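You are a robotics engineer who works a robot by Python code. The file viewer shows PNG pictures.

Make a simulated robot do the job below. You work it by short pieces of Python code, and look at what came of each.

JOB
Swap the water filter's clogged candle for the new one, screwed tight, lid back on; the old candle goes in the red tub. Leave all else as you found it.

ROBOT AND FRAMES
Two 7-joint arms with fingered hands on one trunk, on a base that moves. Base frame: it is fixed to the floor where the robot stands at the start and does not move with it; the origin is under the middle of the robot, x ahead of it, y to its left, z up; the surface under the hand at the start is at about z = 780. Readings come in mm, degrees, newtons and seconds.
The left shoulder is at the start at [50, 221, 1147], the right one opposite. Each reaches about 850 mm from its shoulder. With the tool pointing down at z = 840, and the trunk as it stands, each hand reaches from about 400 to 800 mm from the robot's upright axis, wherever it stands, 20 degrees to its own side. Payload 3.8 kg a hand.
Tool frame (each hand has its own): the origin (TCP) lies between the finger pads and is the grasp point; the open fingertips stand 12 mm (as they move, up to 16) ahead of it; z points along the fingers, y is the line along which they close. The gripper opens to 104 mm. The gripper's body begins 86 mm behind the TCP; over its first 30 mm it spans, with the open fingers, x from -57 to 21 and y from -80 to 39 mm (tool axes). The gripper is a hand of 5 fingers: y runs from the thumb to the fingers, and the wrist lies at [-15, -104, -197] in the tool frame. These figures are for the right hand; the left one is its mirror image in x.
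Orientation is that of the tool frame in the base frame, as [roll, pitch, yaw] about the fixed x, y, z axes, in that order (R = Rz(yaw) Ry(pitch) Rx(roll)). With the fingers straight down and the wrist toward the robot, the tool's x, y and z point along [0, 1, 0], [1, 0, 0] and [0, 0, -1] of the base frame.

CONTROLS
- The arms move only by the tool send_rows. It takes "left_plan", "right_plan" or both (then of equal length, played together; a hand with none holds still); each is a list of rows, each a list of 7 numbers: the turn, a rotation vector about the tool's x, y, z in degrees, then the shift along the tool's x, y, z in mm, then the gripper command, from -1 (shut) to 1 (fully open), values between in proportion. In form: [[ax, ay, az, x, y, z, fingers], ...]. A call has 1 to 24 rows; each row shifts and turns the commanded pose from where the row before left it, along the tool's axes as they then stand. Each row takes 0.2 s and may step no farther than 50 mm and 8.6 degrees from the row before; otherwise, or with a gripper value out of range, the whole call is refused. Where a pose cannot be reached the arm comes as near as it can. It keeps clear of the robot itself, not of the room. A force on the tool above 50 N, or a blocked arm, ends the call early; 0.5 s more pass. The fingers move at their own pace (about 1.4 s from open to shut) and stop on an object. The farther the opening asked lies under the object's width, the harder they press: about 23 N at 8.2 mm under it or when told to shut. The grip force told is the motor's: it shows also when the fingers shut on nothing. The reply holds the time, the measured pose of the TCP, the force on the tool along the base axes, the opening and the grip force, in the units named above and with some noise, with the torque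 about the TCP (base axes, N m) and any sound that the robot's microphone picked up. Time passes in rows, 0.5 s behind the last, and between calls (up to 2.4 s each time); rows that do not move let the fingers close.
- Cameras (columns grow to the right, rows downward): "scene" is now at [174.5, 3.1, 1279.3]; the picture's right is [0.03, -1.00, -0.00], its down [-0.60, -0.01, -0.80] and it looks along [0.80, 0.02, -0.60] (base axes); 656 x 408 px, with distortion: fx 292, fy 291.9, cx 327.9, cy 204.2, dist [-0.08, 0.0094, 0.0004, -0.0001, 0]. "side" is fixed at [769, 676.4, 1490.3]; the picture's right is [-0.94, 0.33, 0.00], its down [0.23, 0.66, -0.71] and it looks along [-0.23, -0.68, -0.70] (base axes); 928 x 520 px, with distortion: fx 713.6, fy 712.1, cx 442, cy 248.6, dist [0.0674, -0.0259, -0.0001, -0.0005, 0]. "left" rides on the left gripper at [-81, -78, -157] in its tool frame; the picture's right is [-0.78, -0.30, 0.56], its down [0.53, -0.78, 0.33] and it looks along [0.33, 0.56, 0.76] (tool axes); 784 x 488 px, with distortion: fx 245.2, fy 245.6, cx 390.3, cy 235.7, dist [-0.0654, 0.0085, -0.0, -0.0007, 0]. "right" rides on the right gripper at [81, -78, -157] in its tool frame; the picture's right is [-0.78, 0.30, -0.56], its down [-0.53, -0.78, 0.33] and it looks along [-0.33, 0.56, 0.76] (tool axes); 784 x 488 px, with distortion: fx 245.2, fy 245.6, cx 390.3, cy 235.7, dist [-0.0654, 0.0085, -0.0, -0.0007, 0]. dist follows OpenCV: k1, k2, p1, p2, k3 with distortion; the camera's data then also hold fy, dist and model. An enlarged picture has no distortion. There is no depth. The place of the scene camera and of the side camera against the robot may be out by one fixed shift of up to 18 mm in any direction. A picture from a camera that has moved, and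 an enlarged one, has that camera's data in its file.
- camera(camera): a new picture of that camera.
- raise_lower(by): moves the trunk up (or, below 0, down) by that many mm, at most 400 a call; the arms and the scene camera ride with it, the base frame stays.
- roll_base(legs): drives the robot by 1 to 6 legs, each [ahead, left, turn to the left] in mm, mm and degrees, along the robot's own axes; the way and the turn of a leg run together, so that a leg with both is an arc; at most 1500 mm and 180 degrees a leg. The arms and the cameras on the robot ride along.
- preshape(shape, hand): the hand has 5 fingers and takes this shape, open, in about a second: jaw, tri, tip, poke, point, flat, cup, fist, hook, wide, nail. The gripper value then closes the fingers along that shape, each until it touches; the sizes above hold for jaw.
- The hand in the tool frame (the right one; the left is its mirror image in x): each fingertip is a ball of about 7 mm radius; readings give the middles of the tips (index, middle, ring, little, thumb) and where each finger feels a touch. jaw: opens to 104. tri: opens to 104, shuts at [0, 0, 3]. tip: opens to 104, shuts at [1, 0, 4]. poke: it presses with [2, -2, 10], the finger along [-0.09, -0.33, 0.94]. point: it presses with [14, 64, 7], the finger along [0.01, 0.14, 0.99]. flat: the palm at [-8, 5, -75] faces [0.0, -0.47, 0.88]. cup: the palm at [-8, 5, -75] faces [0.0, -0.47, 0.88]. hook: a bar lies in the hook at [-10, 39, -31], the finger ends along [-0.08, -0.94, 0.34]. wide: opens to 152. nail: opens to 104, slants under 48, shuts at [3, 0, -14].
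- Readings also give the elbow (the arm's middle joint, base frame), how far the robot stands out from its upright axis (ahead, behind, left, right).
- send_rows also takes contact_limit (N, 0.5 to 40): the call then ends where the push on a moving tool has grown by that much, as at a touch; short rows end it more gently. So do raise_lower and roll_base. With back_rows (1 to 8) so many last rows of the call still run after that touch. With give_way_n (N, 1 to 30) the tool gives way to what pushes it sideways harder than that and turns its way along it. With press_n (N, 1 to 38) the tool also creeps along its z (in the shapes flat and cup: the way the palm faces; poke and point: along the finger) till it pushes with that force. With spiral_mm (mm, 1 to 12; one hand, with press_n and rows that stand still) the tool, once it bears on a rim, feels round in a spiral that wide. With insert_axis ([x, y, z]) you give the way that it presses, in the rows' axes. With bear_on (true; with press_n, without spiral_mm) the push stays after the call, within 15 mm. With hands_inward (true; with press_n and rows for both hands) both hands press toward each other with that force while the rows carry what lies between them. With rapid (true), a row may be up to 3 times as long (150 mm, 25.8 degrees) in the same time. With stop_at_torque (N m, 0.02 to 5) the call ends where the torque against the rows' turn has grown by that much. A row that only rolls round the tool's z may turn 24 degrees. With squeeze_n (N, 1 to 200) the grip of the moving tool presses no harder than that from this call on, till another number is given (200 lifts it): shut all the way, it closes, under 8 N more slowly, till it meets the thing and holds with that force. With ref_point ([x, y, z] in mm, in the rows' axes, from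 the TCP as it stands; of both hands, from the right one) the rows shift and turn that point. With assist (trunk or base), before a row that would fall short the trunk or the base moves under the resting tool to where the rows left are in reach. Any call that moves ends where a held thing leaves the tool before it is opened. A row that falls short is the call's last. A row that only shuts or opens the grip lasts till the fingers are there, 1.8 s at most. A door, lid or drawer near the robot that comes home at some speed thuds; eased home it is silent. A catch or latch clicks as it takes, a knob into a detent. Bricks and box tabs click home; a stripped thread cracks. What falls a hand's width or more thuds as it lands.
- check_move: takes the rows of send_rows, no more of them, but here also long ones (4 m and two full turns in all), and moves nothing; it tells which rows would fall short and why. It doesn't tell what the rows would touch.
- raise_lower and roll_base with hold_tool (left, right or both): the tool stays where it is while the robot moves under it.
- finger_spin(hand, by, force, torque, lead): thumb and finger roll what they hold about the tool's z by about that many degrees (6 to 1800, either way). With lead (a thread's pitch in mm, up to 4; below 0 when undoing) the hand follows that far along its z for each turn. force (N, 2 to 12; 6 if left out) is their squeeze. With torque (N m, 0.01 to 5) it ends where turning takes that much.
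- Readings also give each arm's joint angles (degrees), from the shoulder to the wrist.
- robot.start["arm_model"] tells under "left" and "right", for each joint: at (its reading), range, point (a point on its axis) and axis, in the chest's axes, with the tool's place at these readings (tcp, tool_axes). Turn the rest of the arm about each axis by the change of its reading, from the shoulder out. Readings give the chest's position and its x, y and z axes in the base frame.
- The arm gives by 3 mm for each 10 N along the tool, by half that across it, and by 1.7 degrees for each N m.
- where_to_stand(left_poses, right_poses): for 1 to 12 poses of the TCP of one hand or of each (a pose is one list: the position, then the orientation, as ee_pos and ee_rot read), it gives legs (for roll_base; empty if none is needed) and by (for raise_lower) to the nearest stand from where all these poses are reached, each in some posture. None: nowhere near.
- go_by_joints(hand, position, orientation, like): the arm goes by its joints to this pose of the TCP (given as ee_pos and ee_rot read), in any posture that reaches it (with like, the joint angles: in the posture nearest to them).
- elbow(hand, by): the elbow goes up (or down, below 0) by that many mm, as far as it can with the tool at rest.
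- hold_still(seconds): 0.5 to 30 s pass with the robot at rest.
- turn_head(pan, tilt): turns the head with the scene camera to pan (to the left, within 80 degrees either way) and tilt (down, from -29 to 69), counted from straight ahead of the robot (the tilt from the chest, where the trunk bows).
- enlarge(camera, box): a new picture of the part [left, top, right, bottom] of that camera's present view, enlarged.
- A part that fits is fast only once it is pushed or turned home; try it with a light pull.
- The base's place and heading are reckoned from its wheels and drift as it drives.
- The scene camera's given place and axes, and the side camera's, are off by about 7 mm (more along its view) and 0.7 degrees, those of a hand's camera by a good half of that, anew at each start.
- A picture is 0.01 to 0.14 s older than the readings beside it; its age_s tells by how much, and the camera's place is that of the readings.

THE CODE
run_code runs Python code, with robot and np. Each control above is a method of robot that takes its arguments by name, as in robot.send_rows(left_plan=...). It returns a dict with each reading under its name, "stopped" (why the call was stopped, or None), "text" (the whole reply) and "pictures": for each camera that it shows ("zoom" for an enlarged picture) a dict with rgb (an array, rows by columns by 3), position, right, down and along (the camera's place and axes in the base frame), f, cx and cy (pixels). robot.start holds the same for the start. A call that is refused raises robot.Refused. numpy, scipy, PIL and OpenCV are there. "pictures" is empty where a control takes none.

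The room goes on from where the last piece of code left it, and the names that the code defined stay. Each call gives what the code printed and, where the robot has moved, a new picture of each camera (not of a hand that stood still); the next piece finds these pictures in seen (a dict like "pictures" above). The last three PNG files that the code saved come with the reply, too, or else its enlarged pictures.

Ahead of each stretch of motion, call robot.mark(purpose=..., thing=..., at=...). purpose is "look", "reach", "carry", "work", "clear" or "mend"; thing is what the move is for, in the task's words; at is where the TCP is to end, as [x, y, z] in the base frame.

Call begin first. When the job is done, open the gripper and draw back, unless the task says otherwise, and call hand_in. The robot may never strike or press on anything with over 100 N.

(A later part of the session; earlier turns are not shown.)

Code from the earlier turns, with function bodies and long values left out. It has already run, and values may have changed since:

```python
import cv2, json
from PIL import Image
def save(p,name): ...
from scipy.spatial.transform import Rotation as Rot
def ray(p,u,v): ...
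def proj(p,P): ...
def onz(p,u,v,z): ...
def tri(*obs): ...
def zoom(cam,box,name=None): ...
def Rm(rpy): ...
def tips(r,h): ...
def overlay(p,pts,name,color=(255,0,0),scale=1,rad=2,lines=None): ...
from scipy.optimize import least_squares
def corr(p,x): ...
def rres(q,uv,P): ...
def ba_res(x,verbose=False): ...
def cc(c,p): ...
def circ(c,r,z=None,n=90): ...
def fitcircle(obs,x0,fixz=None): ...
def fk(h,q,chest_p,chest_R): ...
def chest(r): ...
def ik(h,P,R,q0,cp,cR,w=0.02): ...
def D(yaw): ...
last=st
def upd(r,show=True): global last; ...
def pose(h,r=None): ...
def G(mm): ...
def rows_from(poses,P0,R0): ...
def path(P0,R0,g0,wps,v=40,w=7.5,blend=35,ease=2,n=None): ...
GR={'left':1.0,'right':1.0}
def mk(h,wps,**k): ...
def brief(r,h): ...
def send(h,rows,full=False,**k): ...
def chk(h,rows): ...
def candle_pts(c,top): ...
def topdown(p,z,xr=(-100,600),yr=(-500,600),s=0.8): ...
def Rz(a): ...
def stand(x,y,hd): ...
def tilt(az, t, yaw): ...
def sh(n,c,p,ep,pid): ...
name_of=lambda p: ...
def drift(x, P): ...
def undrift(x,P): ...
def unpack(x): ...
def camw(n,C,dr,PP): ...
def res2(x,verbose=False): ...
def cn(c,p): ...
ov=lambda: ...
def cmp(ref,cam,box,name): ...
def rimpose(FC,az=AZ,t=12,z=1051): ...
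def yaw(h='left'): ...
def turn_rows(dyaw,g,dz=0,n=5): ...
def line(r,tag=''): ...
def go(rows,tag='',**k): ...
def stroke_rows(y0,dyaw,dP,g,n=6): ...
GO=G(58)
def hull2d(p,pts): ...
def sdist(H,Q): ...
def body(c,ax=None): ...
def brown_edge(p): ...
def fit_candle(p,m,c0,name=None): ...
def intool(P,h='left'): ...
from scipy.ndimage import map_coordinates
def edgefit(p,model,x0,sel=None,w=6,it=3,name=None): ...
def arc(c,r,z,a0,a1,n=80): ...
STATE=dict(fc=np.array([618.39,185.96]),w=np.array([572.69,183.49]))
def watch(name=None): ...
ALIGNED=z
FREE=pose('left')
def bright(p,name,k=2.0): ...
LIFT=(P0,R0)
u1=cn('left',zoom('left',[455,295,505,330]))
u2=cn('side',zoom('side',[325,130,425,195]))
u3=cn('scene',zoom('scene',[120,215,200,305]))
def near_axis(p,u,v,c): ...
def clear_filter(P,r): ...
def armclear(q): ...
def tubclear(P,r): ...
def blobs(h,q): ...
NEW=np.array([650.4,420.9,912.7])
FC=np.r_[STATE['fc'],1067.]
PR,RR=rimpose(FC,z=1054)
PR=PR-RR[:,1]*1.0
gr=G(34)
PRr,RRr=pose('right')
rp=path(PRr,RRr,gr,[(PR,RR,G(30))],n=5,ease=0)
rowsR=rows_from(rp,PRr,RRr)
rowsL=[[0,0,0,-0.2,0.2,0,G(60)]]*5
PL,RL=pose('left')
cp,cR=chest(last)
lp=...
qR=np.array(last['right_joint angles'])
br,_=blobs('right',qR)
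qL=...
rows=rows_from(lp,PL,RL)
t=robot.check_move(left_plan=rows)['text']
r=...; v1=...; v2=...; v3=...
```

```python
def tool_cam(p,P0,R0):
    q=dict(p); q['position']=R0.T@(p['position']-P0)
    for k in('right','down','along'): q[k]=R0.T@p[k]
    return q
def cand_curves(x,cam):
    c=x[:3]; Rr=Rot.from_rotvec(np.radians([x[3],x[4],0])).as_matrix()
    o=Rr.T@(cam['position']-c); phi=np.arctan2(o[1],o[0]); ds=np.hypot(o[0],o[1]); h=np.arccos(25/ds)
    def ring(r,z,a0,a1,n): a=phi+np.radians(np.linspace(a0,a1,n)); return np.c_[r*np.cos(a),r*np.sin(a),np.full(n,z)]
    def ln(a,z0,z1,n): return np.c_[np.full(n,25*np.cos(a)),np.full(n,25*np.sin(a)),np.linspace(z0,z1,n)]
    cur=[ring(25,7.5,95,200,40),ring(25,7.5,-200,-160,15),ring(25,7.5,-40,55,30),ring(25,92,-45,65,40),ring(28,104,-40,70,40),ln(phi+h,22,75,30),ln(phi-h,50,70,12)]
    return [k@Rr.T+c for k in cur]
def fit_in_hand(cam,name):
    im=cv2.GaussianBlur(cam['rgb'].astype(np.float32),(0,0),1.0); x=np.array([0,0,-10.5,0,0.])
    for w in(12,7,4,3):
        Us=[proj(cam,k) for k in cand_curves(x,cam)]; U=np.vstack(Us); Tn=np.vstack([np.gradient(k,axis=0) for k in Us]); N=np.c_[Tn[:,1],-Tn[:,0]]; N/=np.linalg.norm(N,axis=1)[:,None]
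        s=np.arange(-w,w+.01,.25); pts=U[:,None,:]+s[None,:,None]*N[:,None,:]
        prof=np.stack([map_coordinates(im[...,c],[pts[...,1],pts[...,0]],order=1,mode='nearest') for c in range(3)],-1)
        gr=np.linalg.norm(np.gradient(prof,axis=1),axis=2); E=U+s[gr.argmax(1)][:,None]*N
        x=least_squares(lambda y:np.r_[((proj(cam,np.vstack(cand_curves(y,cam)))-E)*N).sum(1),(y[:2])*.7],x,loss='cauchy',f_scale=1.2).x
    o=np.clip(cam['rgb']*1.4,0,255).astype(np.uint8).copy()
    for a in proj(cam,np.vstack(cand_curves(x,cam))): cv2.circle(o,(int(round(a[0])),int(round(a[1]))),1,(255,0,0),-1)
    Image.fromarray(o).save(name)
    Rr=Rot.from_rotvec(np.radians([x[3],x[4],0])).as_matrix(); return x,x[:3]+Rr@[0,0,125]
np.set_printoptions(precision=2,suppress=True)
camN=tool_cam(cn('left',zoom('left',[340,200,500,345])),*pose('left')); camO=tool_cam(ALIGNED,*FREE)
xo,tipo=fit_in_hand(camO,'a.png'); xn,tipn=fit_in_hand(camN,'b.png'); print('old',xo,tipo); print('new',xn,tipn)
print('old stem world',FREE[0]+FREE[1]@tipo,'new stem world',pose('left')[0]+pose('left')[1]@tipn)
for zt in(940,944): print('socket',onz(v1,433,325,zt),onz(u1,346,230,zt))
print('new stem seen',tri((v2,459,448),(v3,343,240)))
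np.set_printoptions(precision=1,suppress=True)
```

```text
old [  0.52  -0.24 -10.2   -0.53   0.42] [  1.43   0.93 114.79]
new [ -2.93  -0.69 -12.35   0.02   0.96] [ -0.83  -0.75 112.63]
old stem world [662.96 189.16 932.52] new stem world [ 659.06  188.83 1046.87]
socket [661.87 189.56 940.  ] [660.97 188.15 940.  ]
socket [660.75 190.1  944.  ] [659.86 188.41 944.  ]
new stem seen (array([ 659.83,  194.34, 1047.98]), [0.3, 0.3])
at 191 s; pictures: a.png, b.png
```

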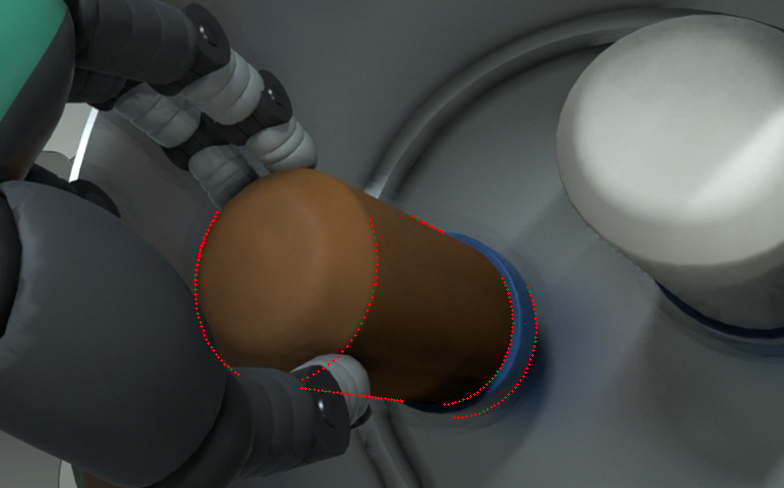

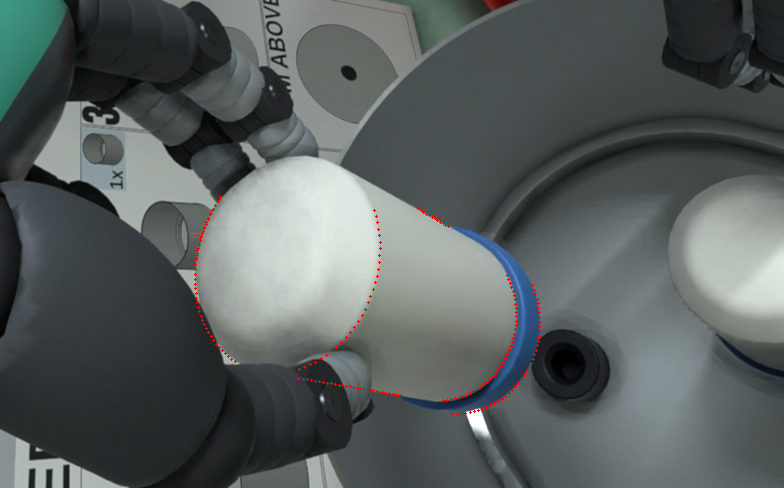

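```python
def cand_curves(x,cam):
    c=x[:3]; Rr=Rot.from_rotvec(np.radians([x[3],x[4],0])).as_matrix()
    o=Rr.T@(cam['position']-c); phi=np.arctan2(o[1],o[0]); ds=np.hypot(o[0],o[1]); h=np.arccos(25/ds)
    def ring(r,z,a0,a1,n): a=phi+np.radians(np.linspace(a0,a1,n)); return np.c_[r*np.cos(a),r*np.sin(a),np.full(n,z)]
    def ln(a,z0,z1,n): return np.c_[np.full(n,25*np.cos(a)),np.full(n,25*np.sin(a)),np.linspace(z0,z1,n)]
    cur=[ring(25,7.5,-200,-80,60),ring(25,7.5,-50,30,30),ring(25,92,-55,65,40),ring(28,104,-50,70,40),ln(phi+h,50,75,15),ln(phi-h,12,70,30)]
    return [k@Rr.T+c for k in cur]
np.set_printoptions(precision=2,suppress=True)
xo,tipo=fit_in_hand(camO,'a.png'); xn,tipn=fit_in_hand(camN,'b.png'); print('old',xo,tipo); print('new',xn,tipn)
print('old stem world',FREE[0]+FREE[1]@tipo,'new stem world',pose('left')[0]+pose('left')[1]@tipn)
print('old stem seen (lifted)',tri((u2,440,415),(u3,359,314)),'TCP',LIFT[0],'new',tri((v2,459,447),(v3,343,241)),'TCP',pose('left')[0])
np.set_printoptions(precision=1,suppress=True)
```

```text
old [ 1.08 -0.79 -9.84 -1.08  0.01] [  1.1    1.57 115.14]
new [ -2.38  -1.48 -12.28  -0.57   0.52] [ -1.25  -0.24 112.7 ]
old stem world [662.83 188.44 932.18] new stem world [ 658.8   188.22 1046.8 ]
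old stem seen (lifted) (array([ 658.26,  189.23, 1081.13]), [0.8, 0.8]) TCP [ 655.3  185.2 1198.6] new (array([ 659.48,  194.13, 1047.89]), [0.7, 0.7]) TCP [ 660.2  188.6 1159.5]
at 191 s; pictures: a.png, b.png
```

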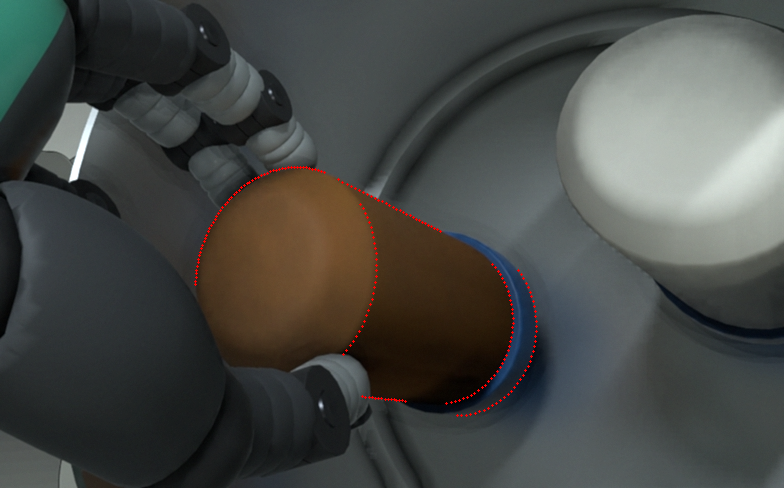

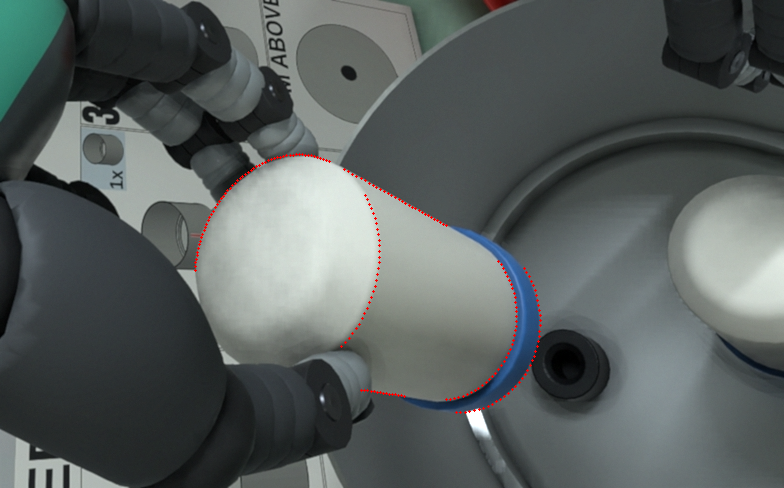

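```python
INS=np.array([663.2,188.6]); RI=D(17)
robot.mark(purpose="carry",thing="new candle",at=[INS[0],INS[1],1043.5])
rows,ps=mk('left',[([INS[0],INS[1],1069],RI,-1)],v=26,ease=1.5)
r=go(rows,'down')
P0,R0=pose('left'); e=np.clip(INS-P0[:2],-1.5,1.5)*0.7; d=R0.T@np.r_[e,-4.]
r=go([[0,0,0,*d,-1]]+[[0,0,0,0,0,3.5,-1]]*3+[[0,0,0,0,0,2.5,-1]]*6,'insert',contact_limit=5)
v2=cn('side',zoom('side',[290,110,540,280],'a.png')); z=cn('left',zoom('left',[340,200,500,345],'b.png'))
```

```text
down t 192.6 None pos [663.8, 189.5, 1069.1] rot [179.9, 0.2, 16.9] F [-0.1, -0.4, -2.6] None T [-0.01, 0.02, 0.0] gap 40.1 touch [[-7.1, 23.8, 3.6], [7.6, 24.5, 4.0], None, None, [-1.4, -24.8, 3.0]] | R F [-1.0, -0.4, -0.7] T [-0.02, 0.0, 0.0] []
insert t 195.5 stopped in row 10 (left hand): the force on the tool changed by as much as was asked; the commanded pose now lies on the row's line, as far along as the tool got pos [663.6, 188.5, 1043.1] rot [179.8, 0.1, 17.0] F [1.8, 0.9, -1.5] None T [-0.06, 0.0, 0.01] gap 40.0 touch [[-7.5, 23.3, 4.0], [8.1, 23.5, 4.2], None, None, [0.1, -25.3, 3.7]] | R F [-1.8, -2.3, 0.6] T [-0.01, 0.04, 0.05] []
at 195 s; pictures: scene, left, side, a.png, b.png
```

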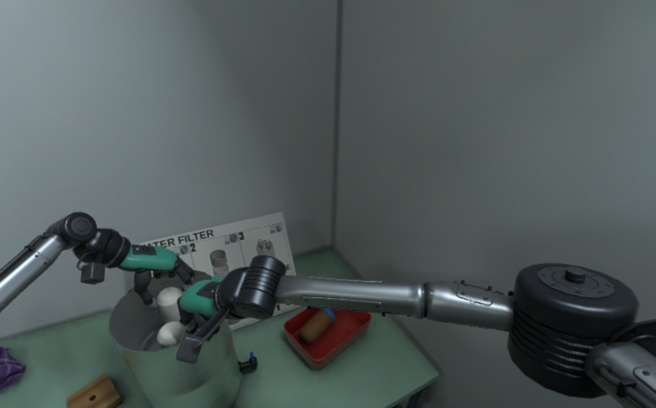

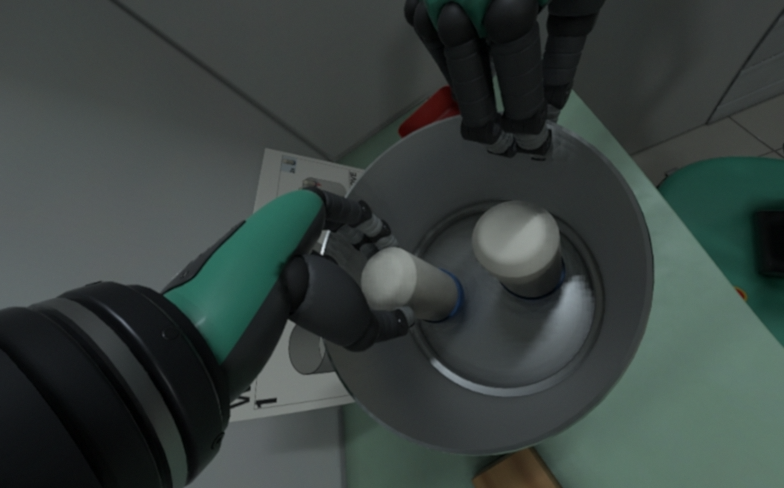

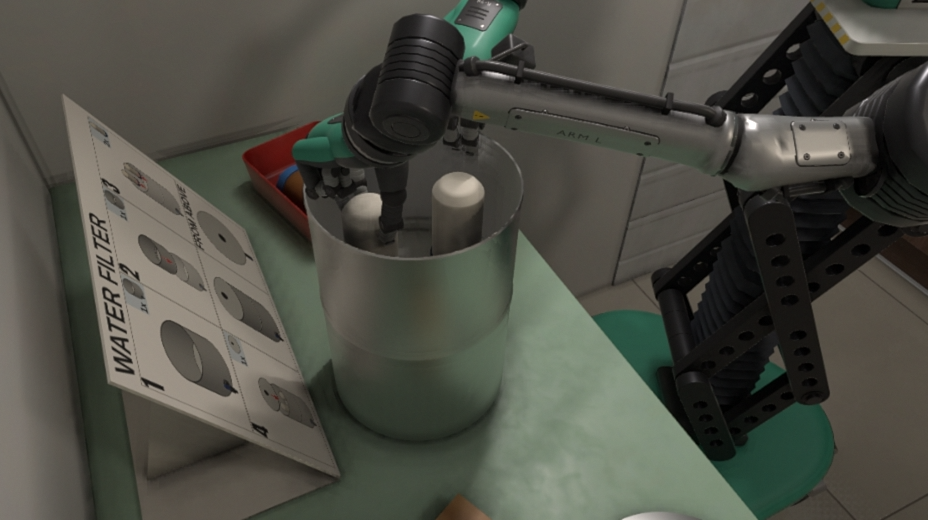

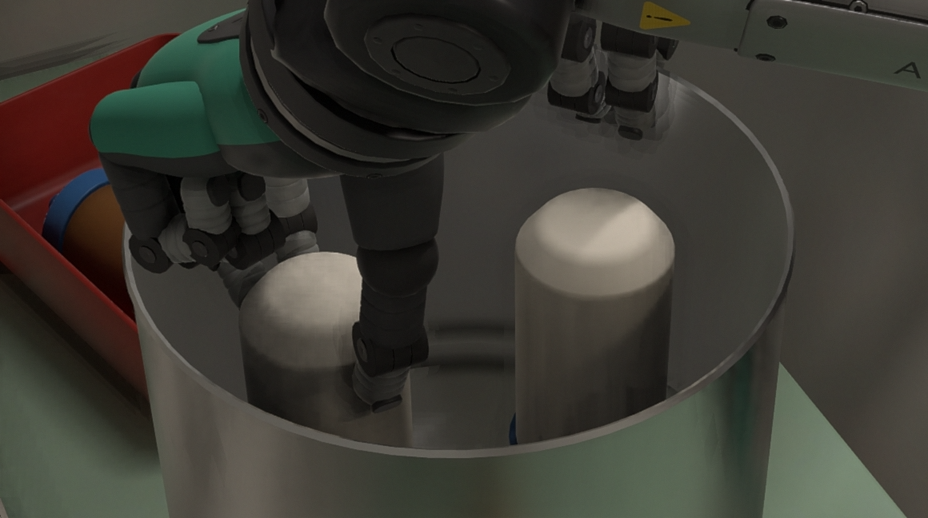

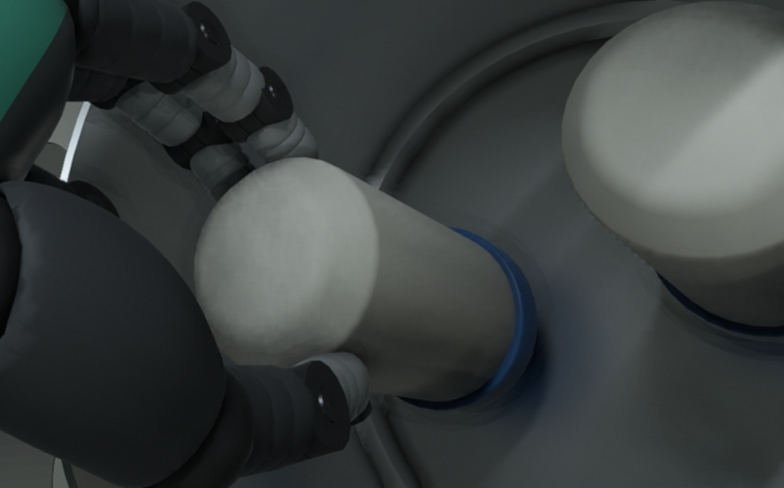

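```python
def watchw(name=None):
    p=cn('side',zoom('side',[290,110,540,280]))
    c=edgefit(p,lambda x:arc(x,101.2,1067,-25,200),STATE['fc'],w=3,it=4)
    wv=edgefit(p,lambda x:arc(x,25,1042.5,-30,170),STATE['w'],w=5,it=4)
    STATE.update(fc=c,w=wv); b=2*c-wv
    m=cv2.GaussianBlur(p['rgb'],(0,0),1.0).astype(float)[...,0]
    u,v=proj(p,[b[0]-6,b[1]-26.5,1042.5])[0]; u=int(round(u)); col=m[int(v)-35:int(v)+18,u-6:u+13].mean(1)
    gr=np.gradient(col); i=int(gr.argmax()); i=min(max(i,1),len(gr)-2); ve=int(v)-35+i+0.5*(gr[i-1]-gr[i+1])/(gr[i-1]-2*gr[i]+gr[i+1])
    rise=(v-ve)/2.45
    if name: save(p,name)
    print('   chamber',np.round(c,1),'white',np.round(wv,1),'socket',np.round(b,1),'rise',round(rise,2)); return rise
watchw()
robot.mark(purpose="work",thing="new candle",at=[662,190,1038])
r=go(stroke_rows(17,-62,[0.0,1.5,-2.0],-1,n=8),'turn',stop_at_torque=0.3); IN=62
watchw('a.png'); z=cn('left',zoom('left',[340,200,500,345],'b.png'))
```

```text
chamber [617.7 186.7] white [572.1 183.1] socket [663.3 190.3] rise 5.49
turn t 197.5 None pos [662.5, 189.3, 1042.4] rot [179.9, -0.1, -45.1] F [3.9, -1.3, 2.6] None T [-0.02, -0.03, 0.05] gap 40.0 touch [[-8.4, 23.3, 3.4], [7.8, 23.8, 4.1], None, None, [-1.1, -26.1, 2.5]] | R F [-2.0, -0.2, 0.6] T [-0.02, 0.02, 0.08] []
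   chamber [617.6 187. ] white [572.  183.2] socket [663.2 190.8] rise 5.27
at 198 s; pictures: scene, left, side, a.png, b.png
```

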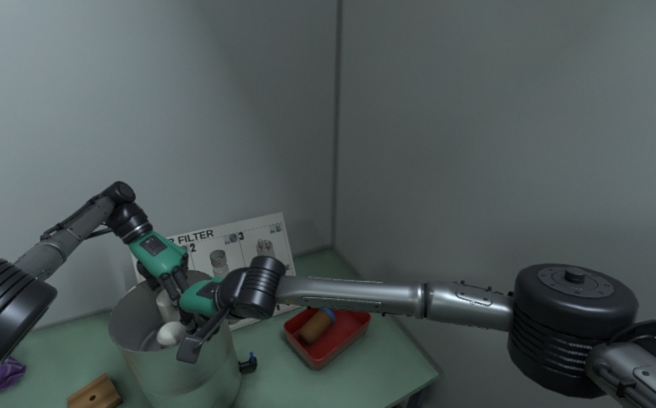

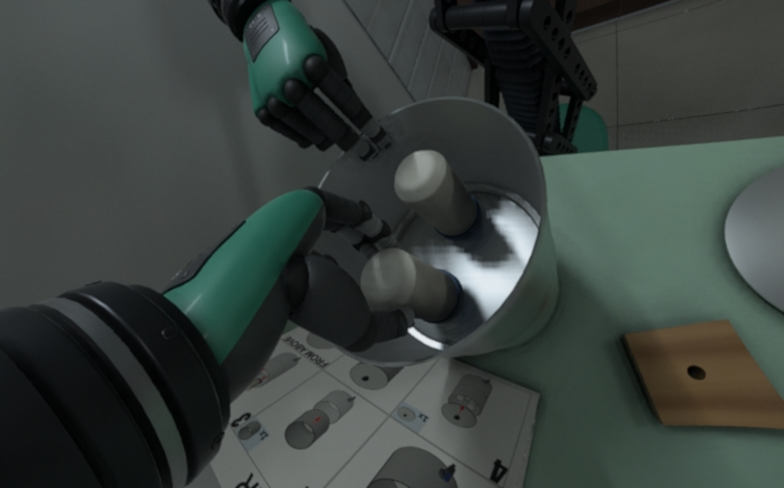

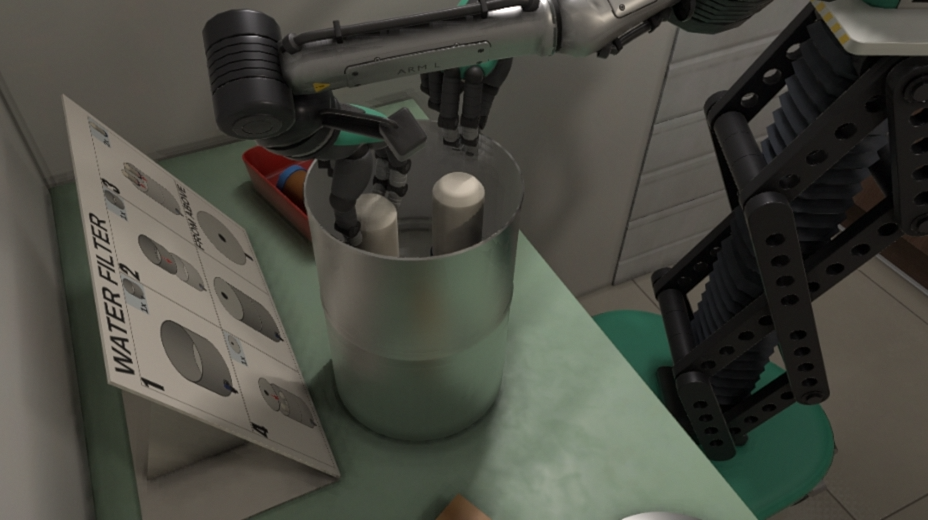

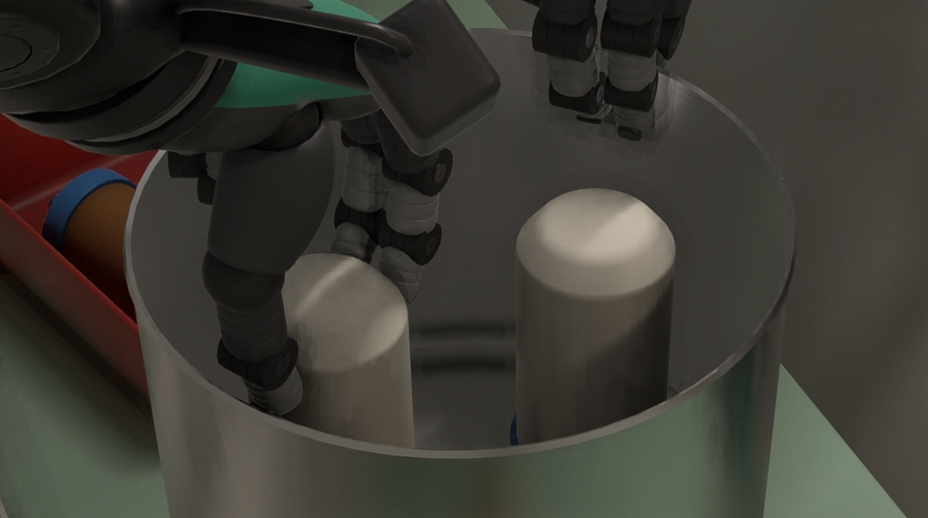

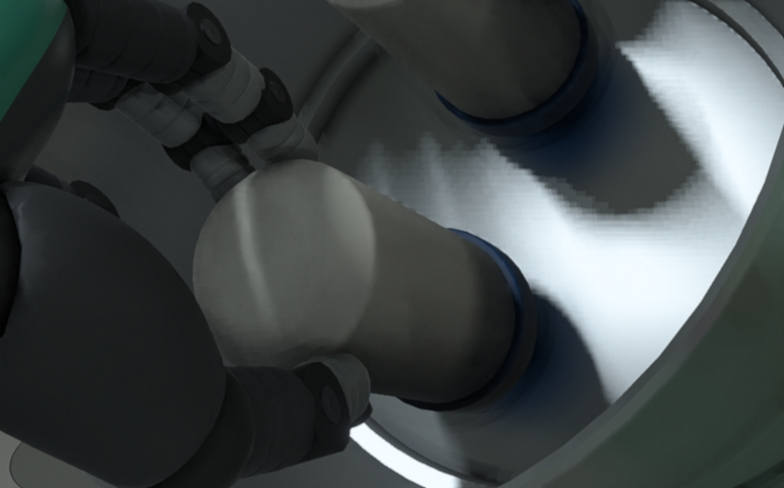

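```python
def screw(n,back=(-1.5,-2.0,1.0),lim=0.25):
    global IN
    for k in range(n):
        y0=-45
        r=robot.send_rows(left_plan=[[0,0,0,0,0,0,GO]]+stroke_rows(y0,62,back,GO,n=5)+[[0,0,0,0,0,0,-1]]); upd(r,False)
        tc=r.get('left_touch'); back=(-1.5,-2.0,1.0)
        if r['stopped'] or tc is None or None in (tc[0],tc[1],tc[4]) or abs(r['left_finger_gap']-42)>4.5 or abs(tc[0][1]-tc[1][1])>4.5: line(r,'grip odd'); return False
        r=go(stroke_rows(17,-62,[1.5,2.0,-1.28],-1,n=7),'turn',stop_at_torque=lim); IN+=17-r['left_ee_rot'][2]
        watchw('a.png')
        if r['stopped']: return False
    return True
screw(7,back=(-1.2,-1.7,1.3)); print(IN)
```

```text
turn t 204.5 None pos [662.3, 189.3, 1041.1] rot [179.6, 0.0, -44.8] F [-4.0, -2.0, 3.2] None T [-0.01, -0.03, 0.05] gap 40.4 touch [[-8.3, 23.0, 4.6], [7.8, 24.2, 4.0], None, None, [-0.2, -24.4, 3.1]] | R F [1.1, 1.0, -0.7] T [0.03, 0.03, 0.04] []
   chamber [617.9 187.2] white [572.2 183.5] socket [663.6 190.8] rise 4.78
turn t 210.7 None pos [662.1, 191.4, 1041.8] rot [179.8, 0.2, -44.7] F [-2.3, -1.5, 3.4] None T [-0.01, 0.04, 0.02] gap 40.3 touch [[-7.5, 23.4, 3.7], [7.7, 24.5, 4.2], None, None, [0.9, -24.8, 3.4]] | R F [1.2, 1.9, 0.9] T [0.01, 0.01, 0.04] []
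   chamber [618.4 186.5] white [572.8 183. ] socket [664.1 190.1] rise 4.61
turn t 216.4 None pos [662.7, 190.7, 1040.8] rot [179.8, -0.1, -44.5] F [-3.6, 0.0, 2.7] None T [0.02, -0.01, 0.07] gap 41.3 touch [[-6.9, 24.0, 4.1], [8.5, 25.7, 4.0], None, None, [-0.7, -23.9, 2.1]] | R F [2.4, 0.6, 0.8] T [-0.01, 0.05, 0.02] []
   chamber [618.5 186.4] white [572.9 182.7] socket [664.2 190. ] rise 4.26
turn t 222.3 None pos [661.7, 190.5, 1038.6] rot [179.7, -0.1, -45.0] F [-1.3, -1.3, 3.2] None T [-0.01, -0.02, 0.03] gap 40.2 touch [[-7.0, 23.4, 3.7], [7.7, 24.5, 4.1], None, None, [-0.2, -24.9, 3.1]] | R F [2.5, 1.3, 0.2] T [-0.02, 0.02, -0.05] []
   chamber [618.2 186.2] white [572.6 182.8] socket [663.7 189.6] rise 3.93
turn t 228.0 None pos [662.2, 190.9, 1038.7] rot [179.8, 0.0, -45.0] F [-1.4, -2.8, 0.2] None T [-0.08, 0.04, 0.02] gap 40.1 touch [[-7.9, 24.5, 3.9], [7.9, 25.1, 4.0], None, None, [-0.2, -24.1, 3.3]] | R F [1.6, 2.3, -0.2] T [0.0, 0.0, 0.02] []
   chamber [618.  186.5] white [572.4 183. ] socket [663.6 190. ] rise 3.6
turn t 233.6 None pos [662.0, 191.5, 1039.9] rot [179.9, 0.0, -45.0] F [-1.6, -0.4, 1.9] None T [-0.05, 0.05, 0.07] gap 40.3 touch [[-8.2, 23.8, 4.2], [7.9, 24.9, 3.9], None, None, [-0.1, -23.4, 3.5]] | R F [2.4, 1.4, -0.2] T [-0.03, 0.0, 0.05] []
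   chamber [618.  186.5] white [572.4 183. ] socket [663.6 190. ] rise 3.33
turn t 239.3 None pos [663.0, 190.3, 1038.1] rot [179.9, -0.1, -44.9] F [0.0, -2.0, 4.2] None T [-0.03, 0.0, 0.01] gap 41.0 touch [[-6.3, 24.1, 3.7], [8.1, 24.6, 4.0], None, None, [0.5, -24.9, 2.7]] | R F [0.5, 0.5, -0.3] T [-0.02, 0.02, 0.01] []
   chamber [618.  186.7] white [572.4 183.1] socket [663.7 190.3] rise 3.06
494.9
at 239 s; pictures: scene, left, side, a.png
```

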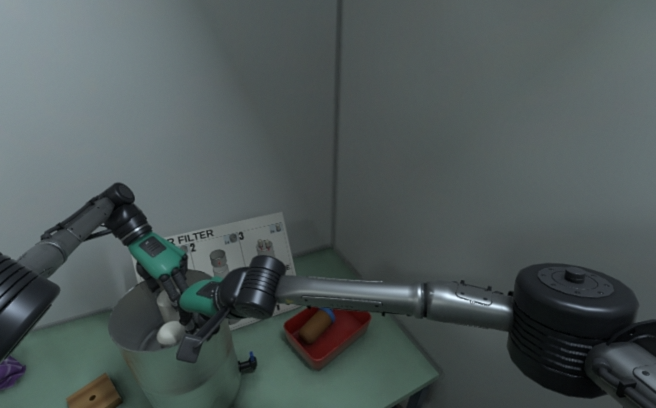

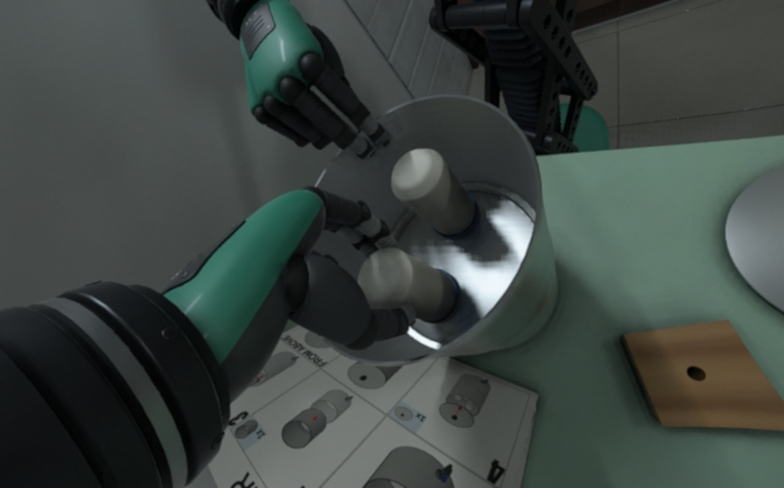

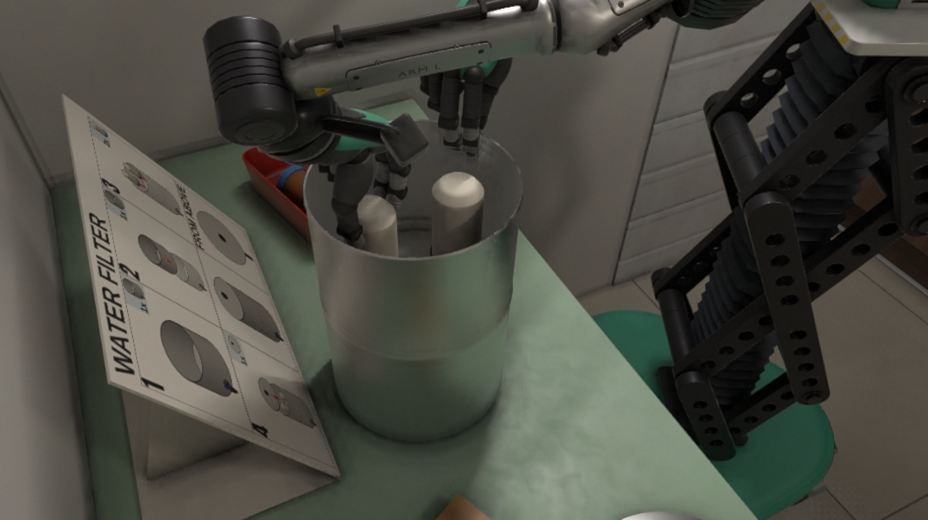

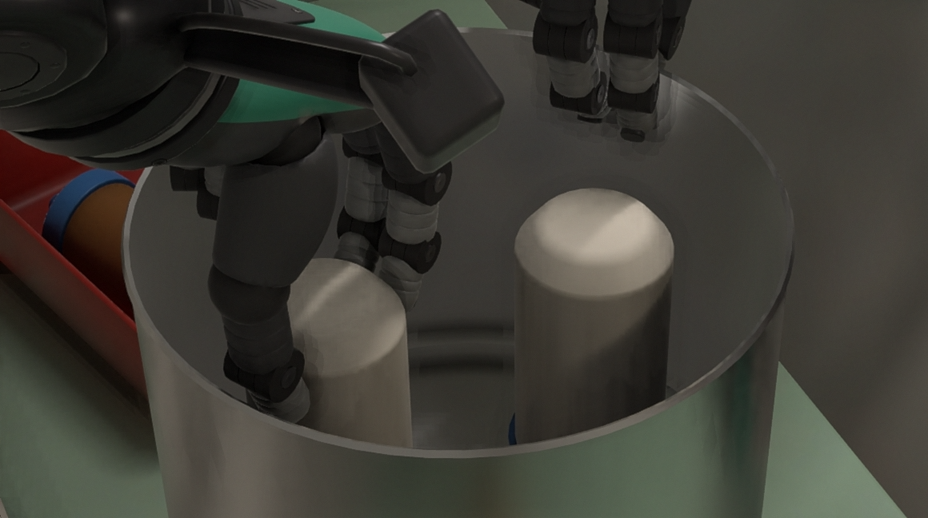

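```python
screw(12,back=(-1.5,-2.0,1.2),lim=0.22); print(IN)
```

```text
turn t 245.0 None pos [663.0, 191.4, 1039.4] rot [179.8, 0.1, -44.5] F [-2.0, 0.1, 4.1] None T [0.0, -0.03, 0.04] gap 40.7 touch [[-7.3, 24.0, 4.2], [9.1, 25.4, 4.1], None, None, [0.4, -24.0, 3.4]] | R F [0.6, 1.7, -0.2] T [0.0, 0.03, 0.03] []
   chamber [618.  186.6] white [572.4 183.1] socket [663.6 190.2] rise 2.74
turn t 251.1 None pos [662.1, 190.8, 1037.9] rot [-179.9, 0.0, -44.7] F [-1.0, -1.6, 1.2] None T [-0.06, 0.1, 0.0] gap 39.2 touch [[-8.3, 22.6, 3.9], [7.7, 24.8, 4.0], None, None, [0.0, -25.2, 2.9]] | R F [1.2, 1.9, 0.0] T [-0.02, 0.03, 0.06] []
   chamber [617.9 187. ] white [572.3 183.2] socket [663.5 190.8] rise 2.45
turn t 256.5 None pos [661.9, 192.7, 1037.7] rot [179.7, -0.2, -44.8] F [-3.5, -1.9, 2.1] None T [0.04, 0.01, 0.01] gap 40.2 touch [[-6.1, 23.6, 4.0], [8.4, 24.1, 3.6], None, None, [0.0, -24.8, 3.6]] | R F [2.2, 1.6, 0.4] T [-0.03, -0.03, 0.0] []
   chamber [618.1 186.9] white [572.5 183.1] socket [663.6 190.8] rise 2.07
turn t 262.7 None pos [662.3, 190.9, 1037.1] rot [179.8, 0.0, -44.7] F [-1.1, -0.6, 2.9] None T [0.03, -0.02, 0.07] gap 41.6 touch [[-8.1, 23.6, 4.3], [8.1, 25.4, 4.6], None, None, [0.4, -24.0, 3.5]] | R F [1.2, 1.1, 0.2] T [-0.02, 0.03, 0.04] []
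   chamber [618.1 186.8] white [572.4 183. ] socket [663.8 190.7] rise 1.78
turn t 268.5 None pos [661.1, 192.6, 1037.7] rot [179.9, 0.2, -44.7] F [-1.6, -0.5, 1.7] None T [-0.01, -0.02, 0.04] gap 39.5 touch [[-6.5, 24.9, 3.7], [8.9, 24.6, 4.4], None, None, [0.8, -23.0, 2.9]] | R F [2.9, 1.2, 0.4] T [0.0, -0.01, 0.01] []
   chamber [618.1 186.8] white [572.6 182.9] socket [663.7 190.7] rise 1.48
turn t 274.2 None pos [662.0, 192.3, 1037.9] rot [179.8, -0.1, -44.6] F [-1.7, -1.9, 1.4] None T [-0.07, 0.09, 0.08] gap 39.7 touch [[-6.6, 24.2, 4.0], [8.1, 25.4, 3.7], None, None, [0.3, -23.9, 3.3]] | R F [-0.2, 1.3, 0.0] T [0.01, 0.01, 0.03] []
   chamber [618.1 187. ] white [572.5 182.9] socket [663.6 191.1] rise 1.14
turn t 279.6 None pos [662.1, 192.5, 1035.9] rot [179.9, -0.1, -44.6] F [-2.9, -1.5, 1.0] None T [0.0, 0.02, 0.01] gap 40.3 touch [[-7.9, 24.1, 3.8], [8.9, 25.1, 4.3], None, None, [0.1, -24.0, 2.8]] | R F [1.7, 1.8, -0.2] T [-0.01, 0.06, 0.06] []
   chamber [617.9 187.3] white [572.3 183. ] socket [663.5 191.7] rise 0.88
turn t 285.5 None pos [662.4, 192.5, 1036.8] rot [179.8, -0.1, -44.8] F [2.1, -0.7, 2.7] None T [0.11, -0.07, 0.05] gap 41.6 touch [[-8.4, 23.8, 3.3], [6.6, 24.6, 4.1], None, None, [0.3, -24.3, 3.2]] | R F [0.0, 1.0, -0.3] T [0.02, 0.04, 0.04] []
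   chamber [617.5 187.2] white [572.1 182.8] socket [663.  191.6] rise 0.49
turn t 290.9 None pos [661.5, 192.8, 1036.0] rot [179.9, 0.0, -44.8] F [0.0, -1.3, 2.8] None T [-0.09, 0.04, 0.04] gap 39.4 touch [[-7.3, 23.0, 4.1], [8.2, 23.5, 4.4], None, None, [1.2, -24.5, 3.0]] | R F [-0.7, 2.2, 0.2] T [0.03, 0.01, 0.05] []
   chamber [617.3 187. ] white [571.8 182.7] socket [662.8 191.2] rise 0.07
turn t 296.0 stopped in row 5 (left hand): the torque grew by the amount asked; the commanded pose is now the measured one pos [660.4, 192.3, 1035.8] rot [179.7, -0.2, -13.3] F [-1.7, -1.6, 2.6] None T [-0.02, 0.01, 0.16] gap 40.0 touch [[-6.9, 23.9, 3.9], [8.6, 25.1, 3.5], None, None, [0.1, -24.1, 3.5]] | R F [1.9, -1.0, 0.0] T [0.01, 0.03, -0.02] []
   chamber [617.9 186.9] white [572.2 182.7] socket [663.7 191.2] rise -7.95
1080.4
at 296 s; pictures: scene, left, side, a.png
```

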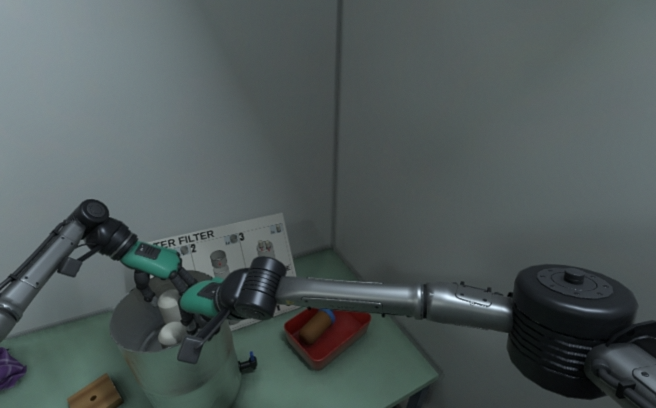

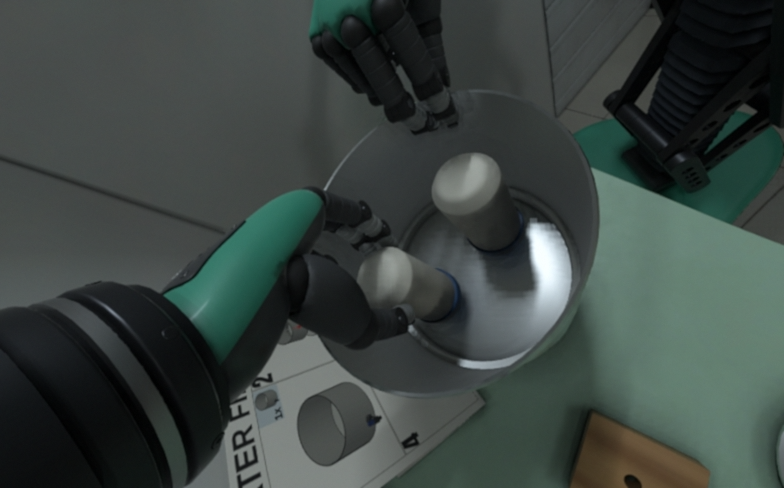

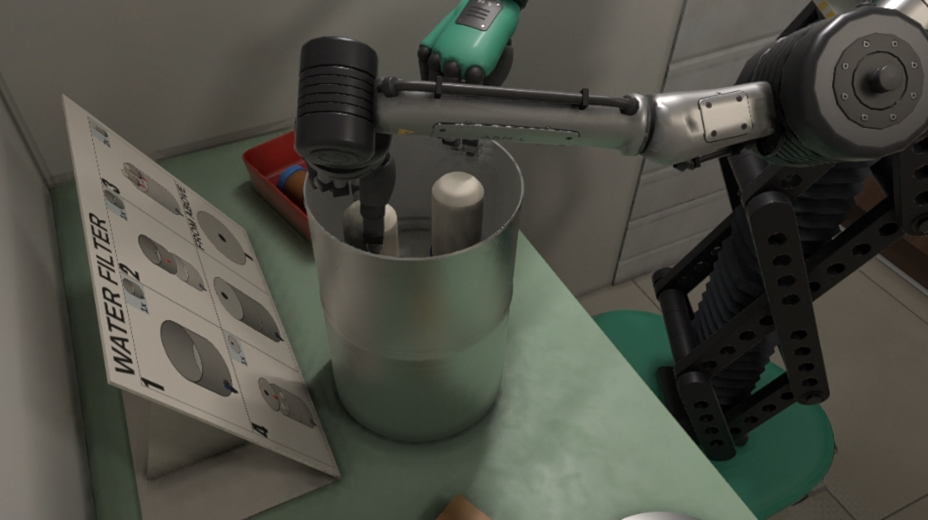

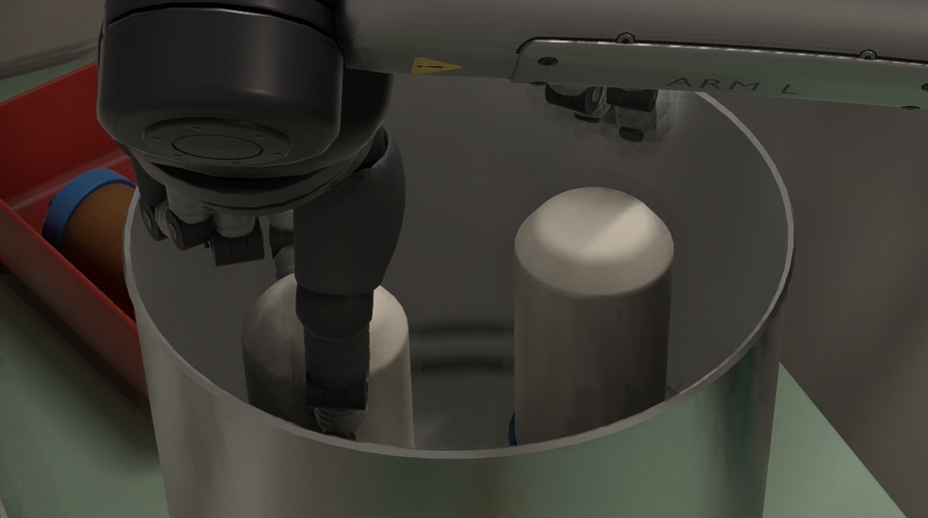

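```python
log=[(last['left_ee_rot'][2],last['left_wrist_torque'][2])]
for k in range(5):
    r=go([[0,0,2,0,0,0,-1]]*2,'tighten',stop_at_torque=0.25,squeeze_n=23)
    log.append((r['left_ee_rot'][2],r['left_wrist_torque'][2])); watchw('a.png')
    if r['stopped'] or r['left_wrist_torque'][2]>0.38: break
print(log); print(r['text'])
```

```text
tighten t 297.2 stopped in row 2 (left hand): the torque grew by the amount asked; the commanded pose is now the measured one pos [662.4, 189.6, 1036.8] rot [179.6, 0.1, -16.1] F [-2.7, -1.5, 0.9] None T [0.0, 0.01, 0.28] gap 39.5 touch [[-8.3, 24.4, 3.7], [8.7, 24.9, 3.6], None, None, [-2.0, -24.0, 3.5]] | R F [1.2, 0.0, 1.0] T [0.02, 0.05, 0.0] []
   chamber [618.  186.9] white [572.2 182.8] socket [663.8 190.9] rise 8.09
[(-13.3, 0.16), (-16.1, 0.28)]
time: 297.2
left_ee_pos: [662.4, 189.6, 1036.8]
left_ee_rot: [179.6, 0.1, -16.1]
left_contact_force: [-2.7, -1.5, 0.9]
left_wrist_torque: [0.0, 0.01, 0.28]
left_finger_gap: 39.5
left_gripper_force: 23.2
left_shape: tri
left_fingertips: [[-10.3, 28.3, 3.8], [9.8, 28.9, 4.2], [25.4, -3.5, -65.4], [36.7, -5.7, -70.2], [-3.1, -27.9, 3.0]]
left_touch: [[-8.3, 24.4, 3.7], [8.7, 24.9, 3.6], -, -, [-2.0, -24.0, 3.5]]
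left_joint angles: [49.2, 35.8, -23.4, 52.1, 78.5, -94.5, -86.3]
left_elbow: [388.2, 363.0, 1220.3]
right_ee_pos: [539.6, 123.3, 1053.6]
right_ee_rot: [168.0, 0.0, 130.0]
right_contact_force: [1.2, 0.0, 1.0]
right_wrist_torque: [0.02, 0.05, 0.0]
right_finger_gap: 0.1
right_gripper_force: 20.2
right_shape: tri
right_fingertips: [[9.0, 5.9, 3.7], [-8.7, 4.4, 4.3], [-25.6, -3.4, -66.7], [-36.7, -5.3, -70.0], [-0.4, -8.4, 2.8]]
right_touch: [[10.2, 2.2, 3.7], [-10.2, 0.7, 3.6], -, -, [-0.4, -3.2, 3.7]]
right_joint angles: [74.6, 6.0, -94.7, 81.4, -124.2, 35.2, -153.7]
right_elbow: [230.5, -227.6, 1279.9]
left joints allow a turn about the tool's z of: [20.0, -230.0]
trunk travel left (down, up): [-431.0, 26.0]
robot x, y, heading: [40.6, 86.8, -22.3]
stands out: [598.0, 357.0, 489.0, 359.0]
chest position: [16.7, 99.5, 1360.9]
chest axes: [[0.9251, -0.3796, -0.0024], [0.3796, 0.9251, 0.0], [0.0022, -0.0009, 1.0]]
head pan, tilt: [1.5, 28.8]
stopped in row 2 (left hand): the torque grew by the amount asked; the commanded pose is now the measured one
at 297 s; pictures: scene, side, a.png
```

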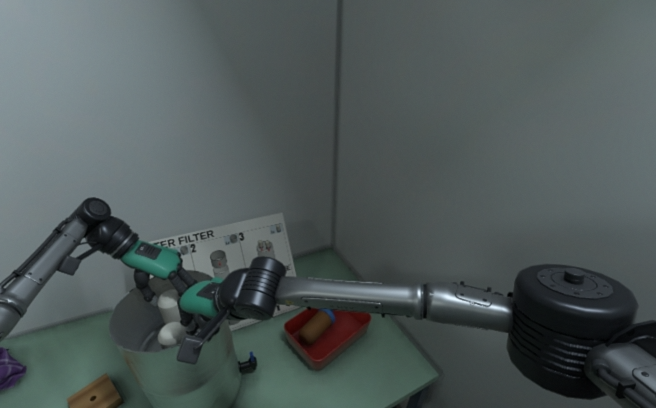

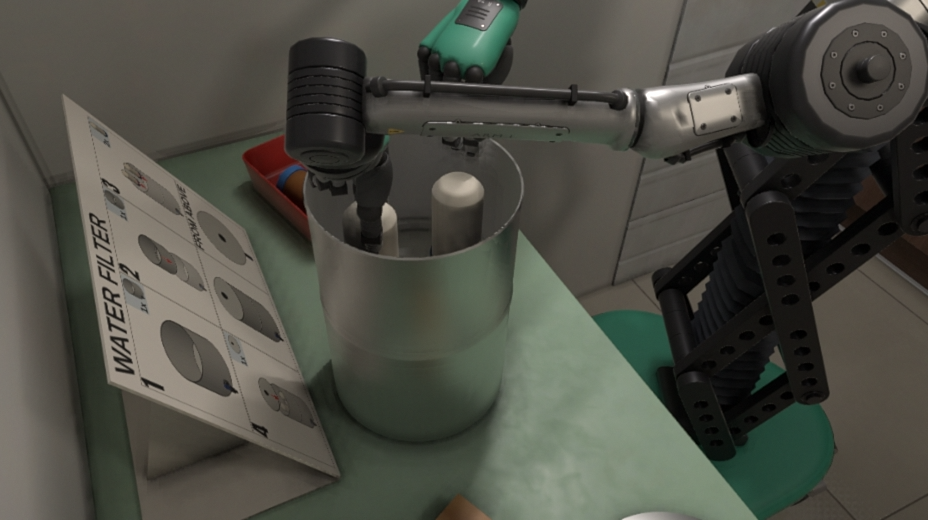

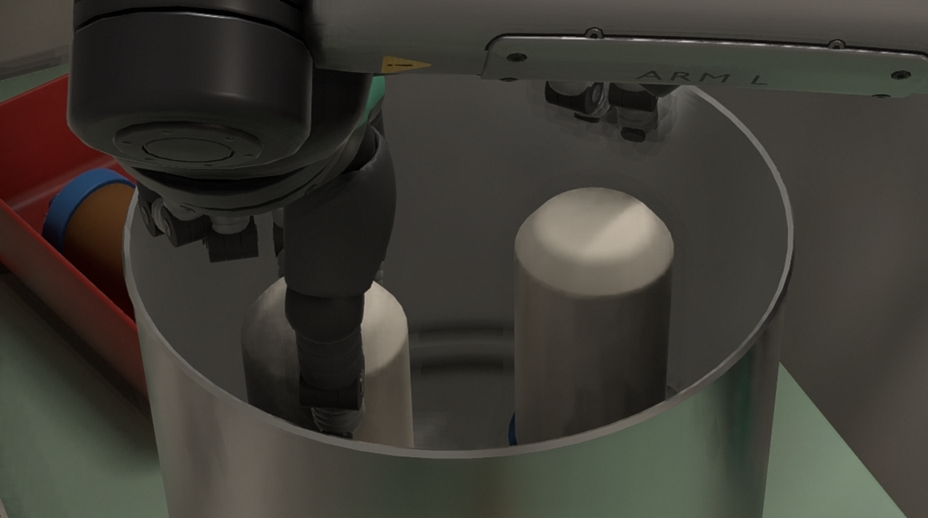

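```python
r=go([[0,0,1.5,0,0,0,-1]]*12,'tighten',stop_at_torque=0.28); watchw('a.png'); print(r['left_fingertips'], r['text'].splitlines()[-2:])
```

```text
tighten t 298.5 stopped in row 4 (left hand): the torque grew by the amount asked; the commanded pose is now the measured one pos [661.9, 190.4, 1035.9] rot [179.6, 0.0, -19.4] F [-1.8, -1.9, 0.2] None T [0.02, 0.01, 0.49] gap 39.4 touch [[-7.7, 22.8, 4.2], [9.2, 25.1, 3.5], None, None, [-0.4, -24.0, 2.9]] | R F [0.6, 3.8, 0.7] T [0.04, 0.04, -0.01] []
   chamber [618.5 186.8] white [572.6 183.5] socket [664.3 190.2] rise 0.27
[[-9.2, 28.4, 4.6], [9.8, 28.9, 4.2], [25.4, -3.5, -65.4], [36.7, -5.7, -70.2], [-1.1, -27.7, 3.4]] ['head pan, tilt: [1.5, 28.8]', 'stopped in row 4 (left hand): the torque grew by the amount asked; the commanded pose is now the measured one']
at 298 s; pictures: scene, left, side, a.png
```

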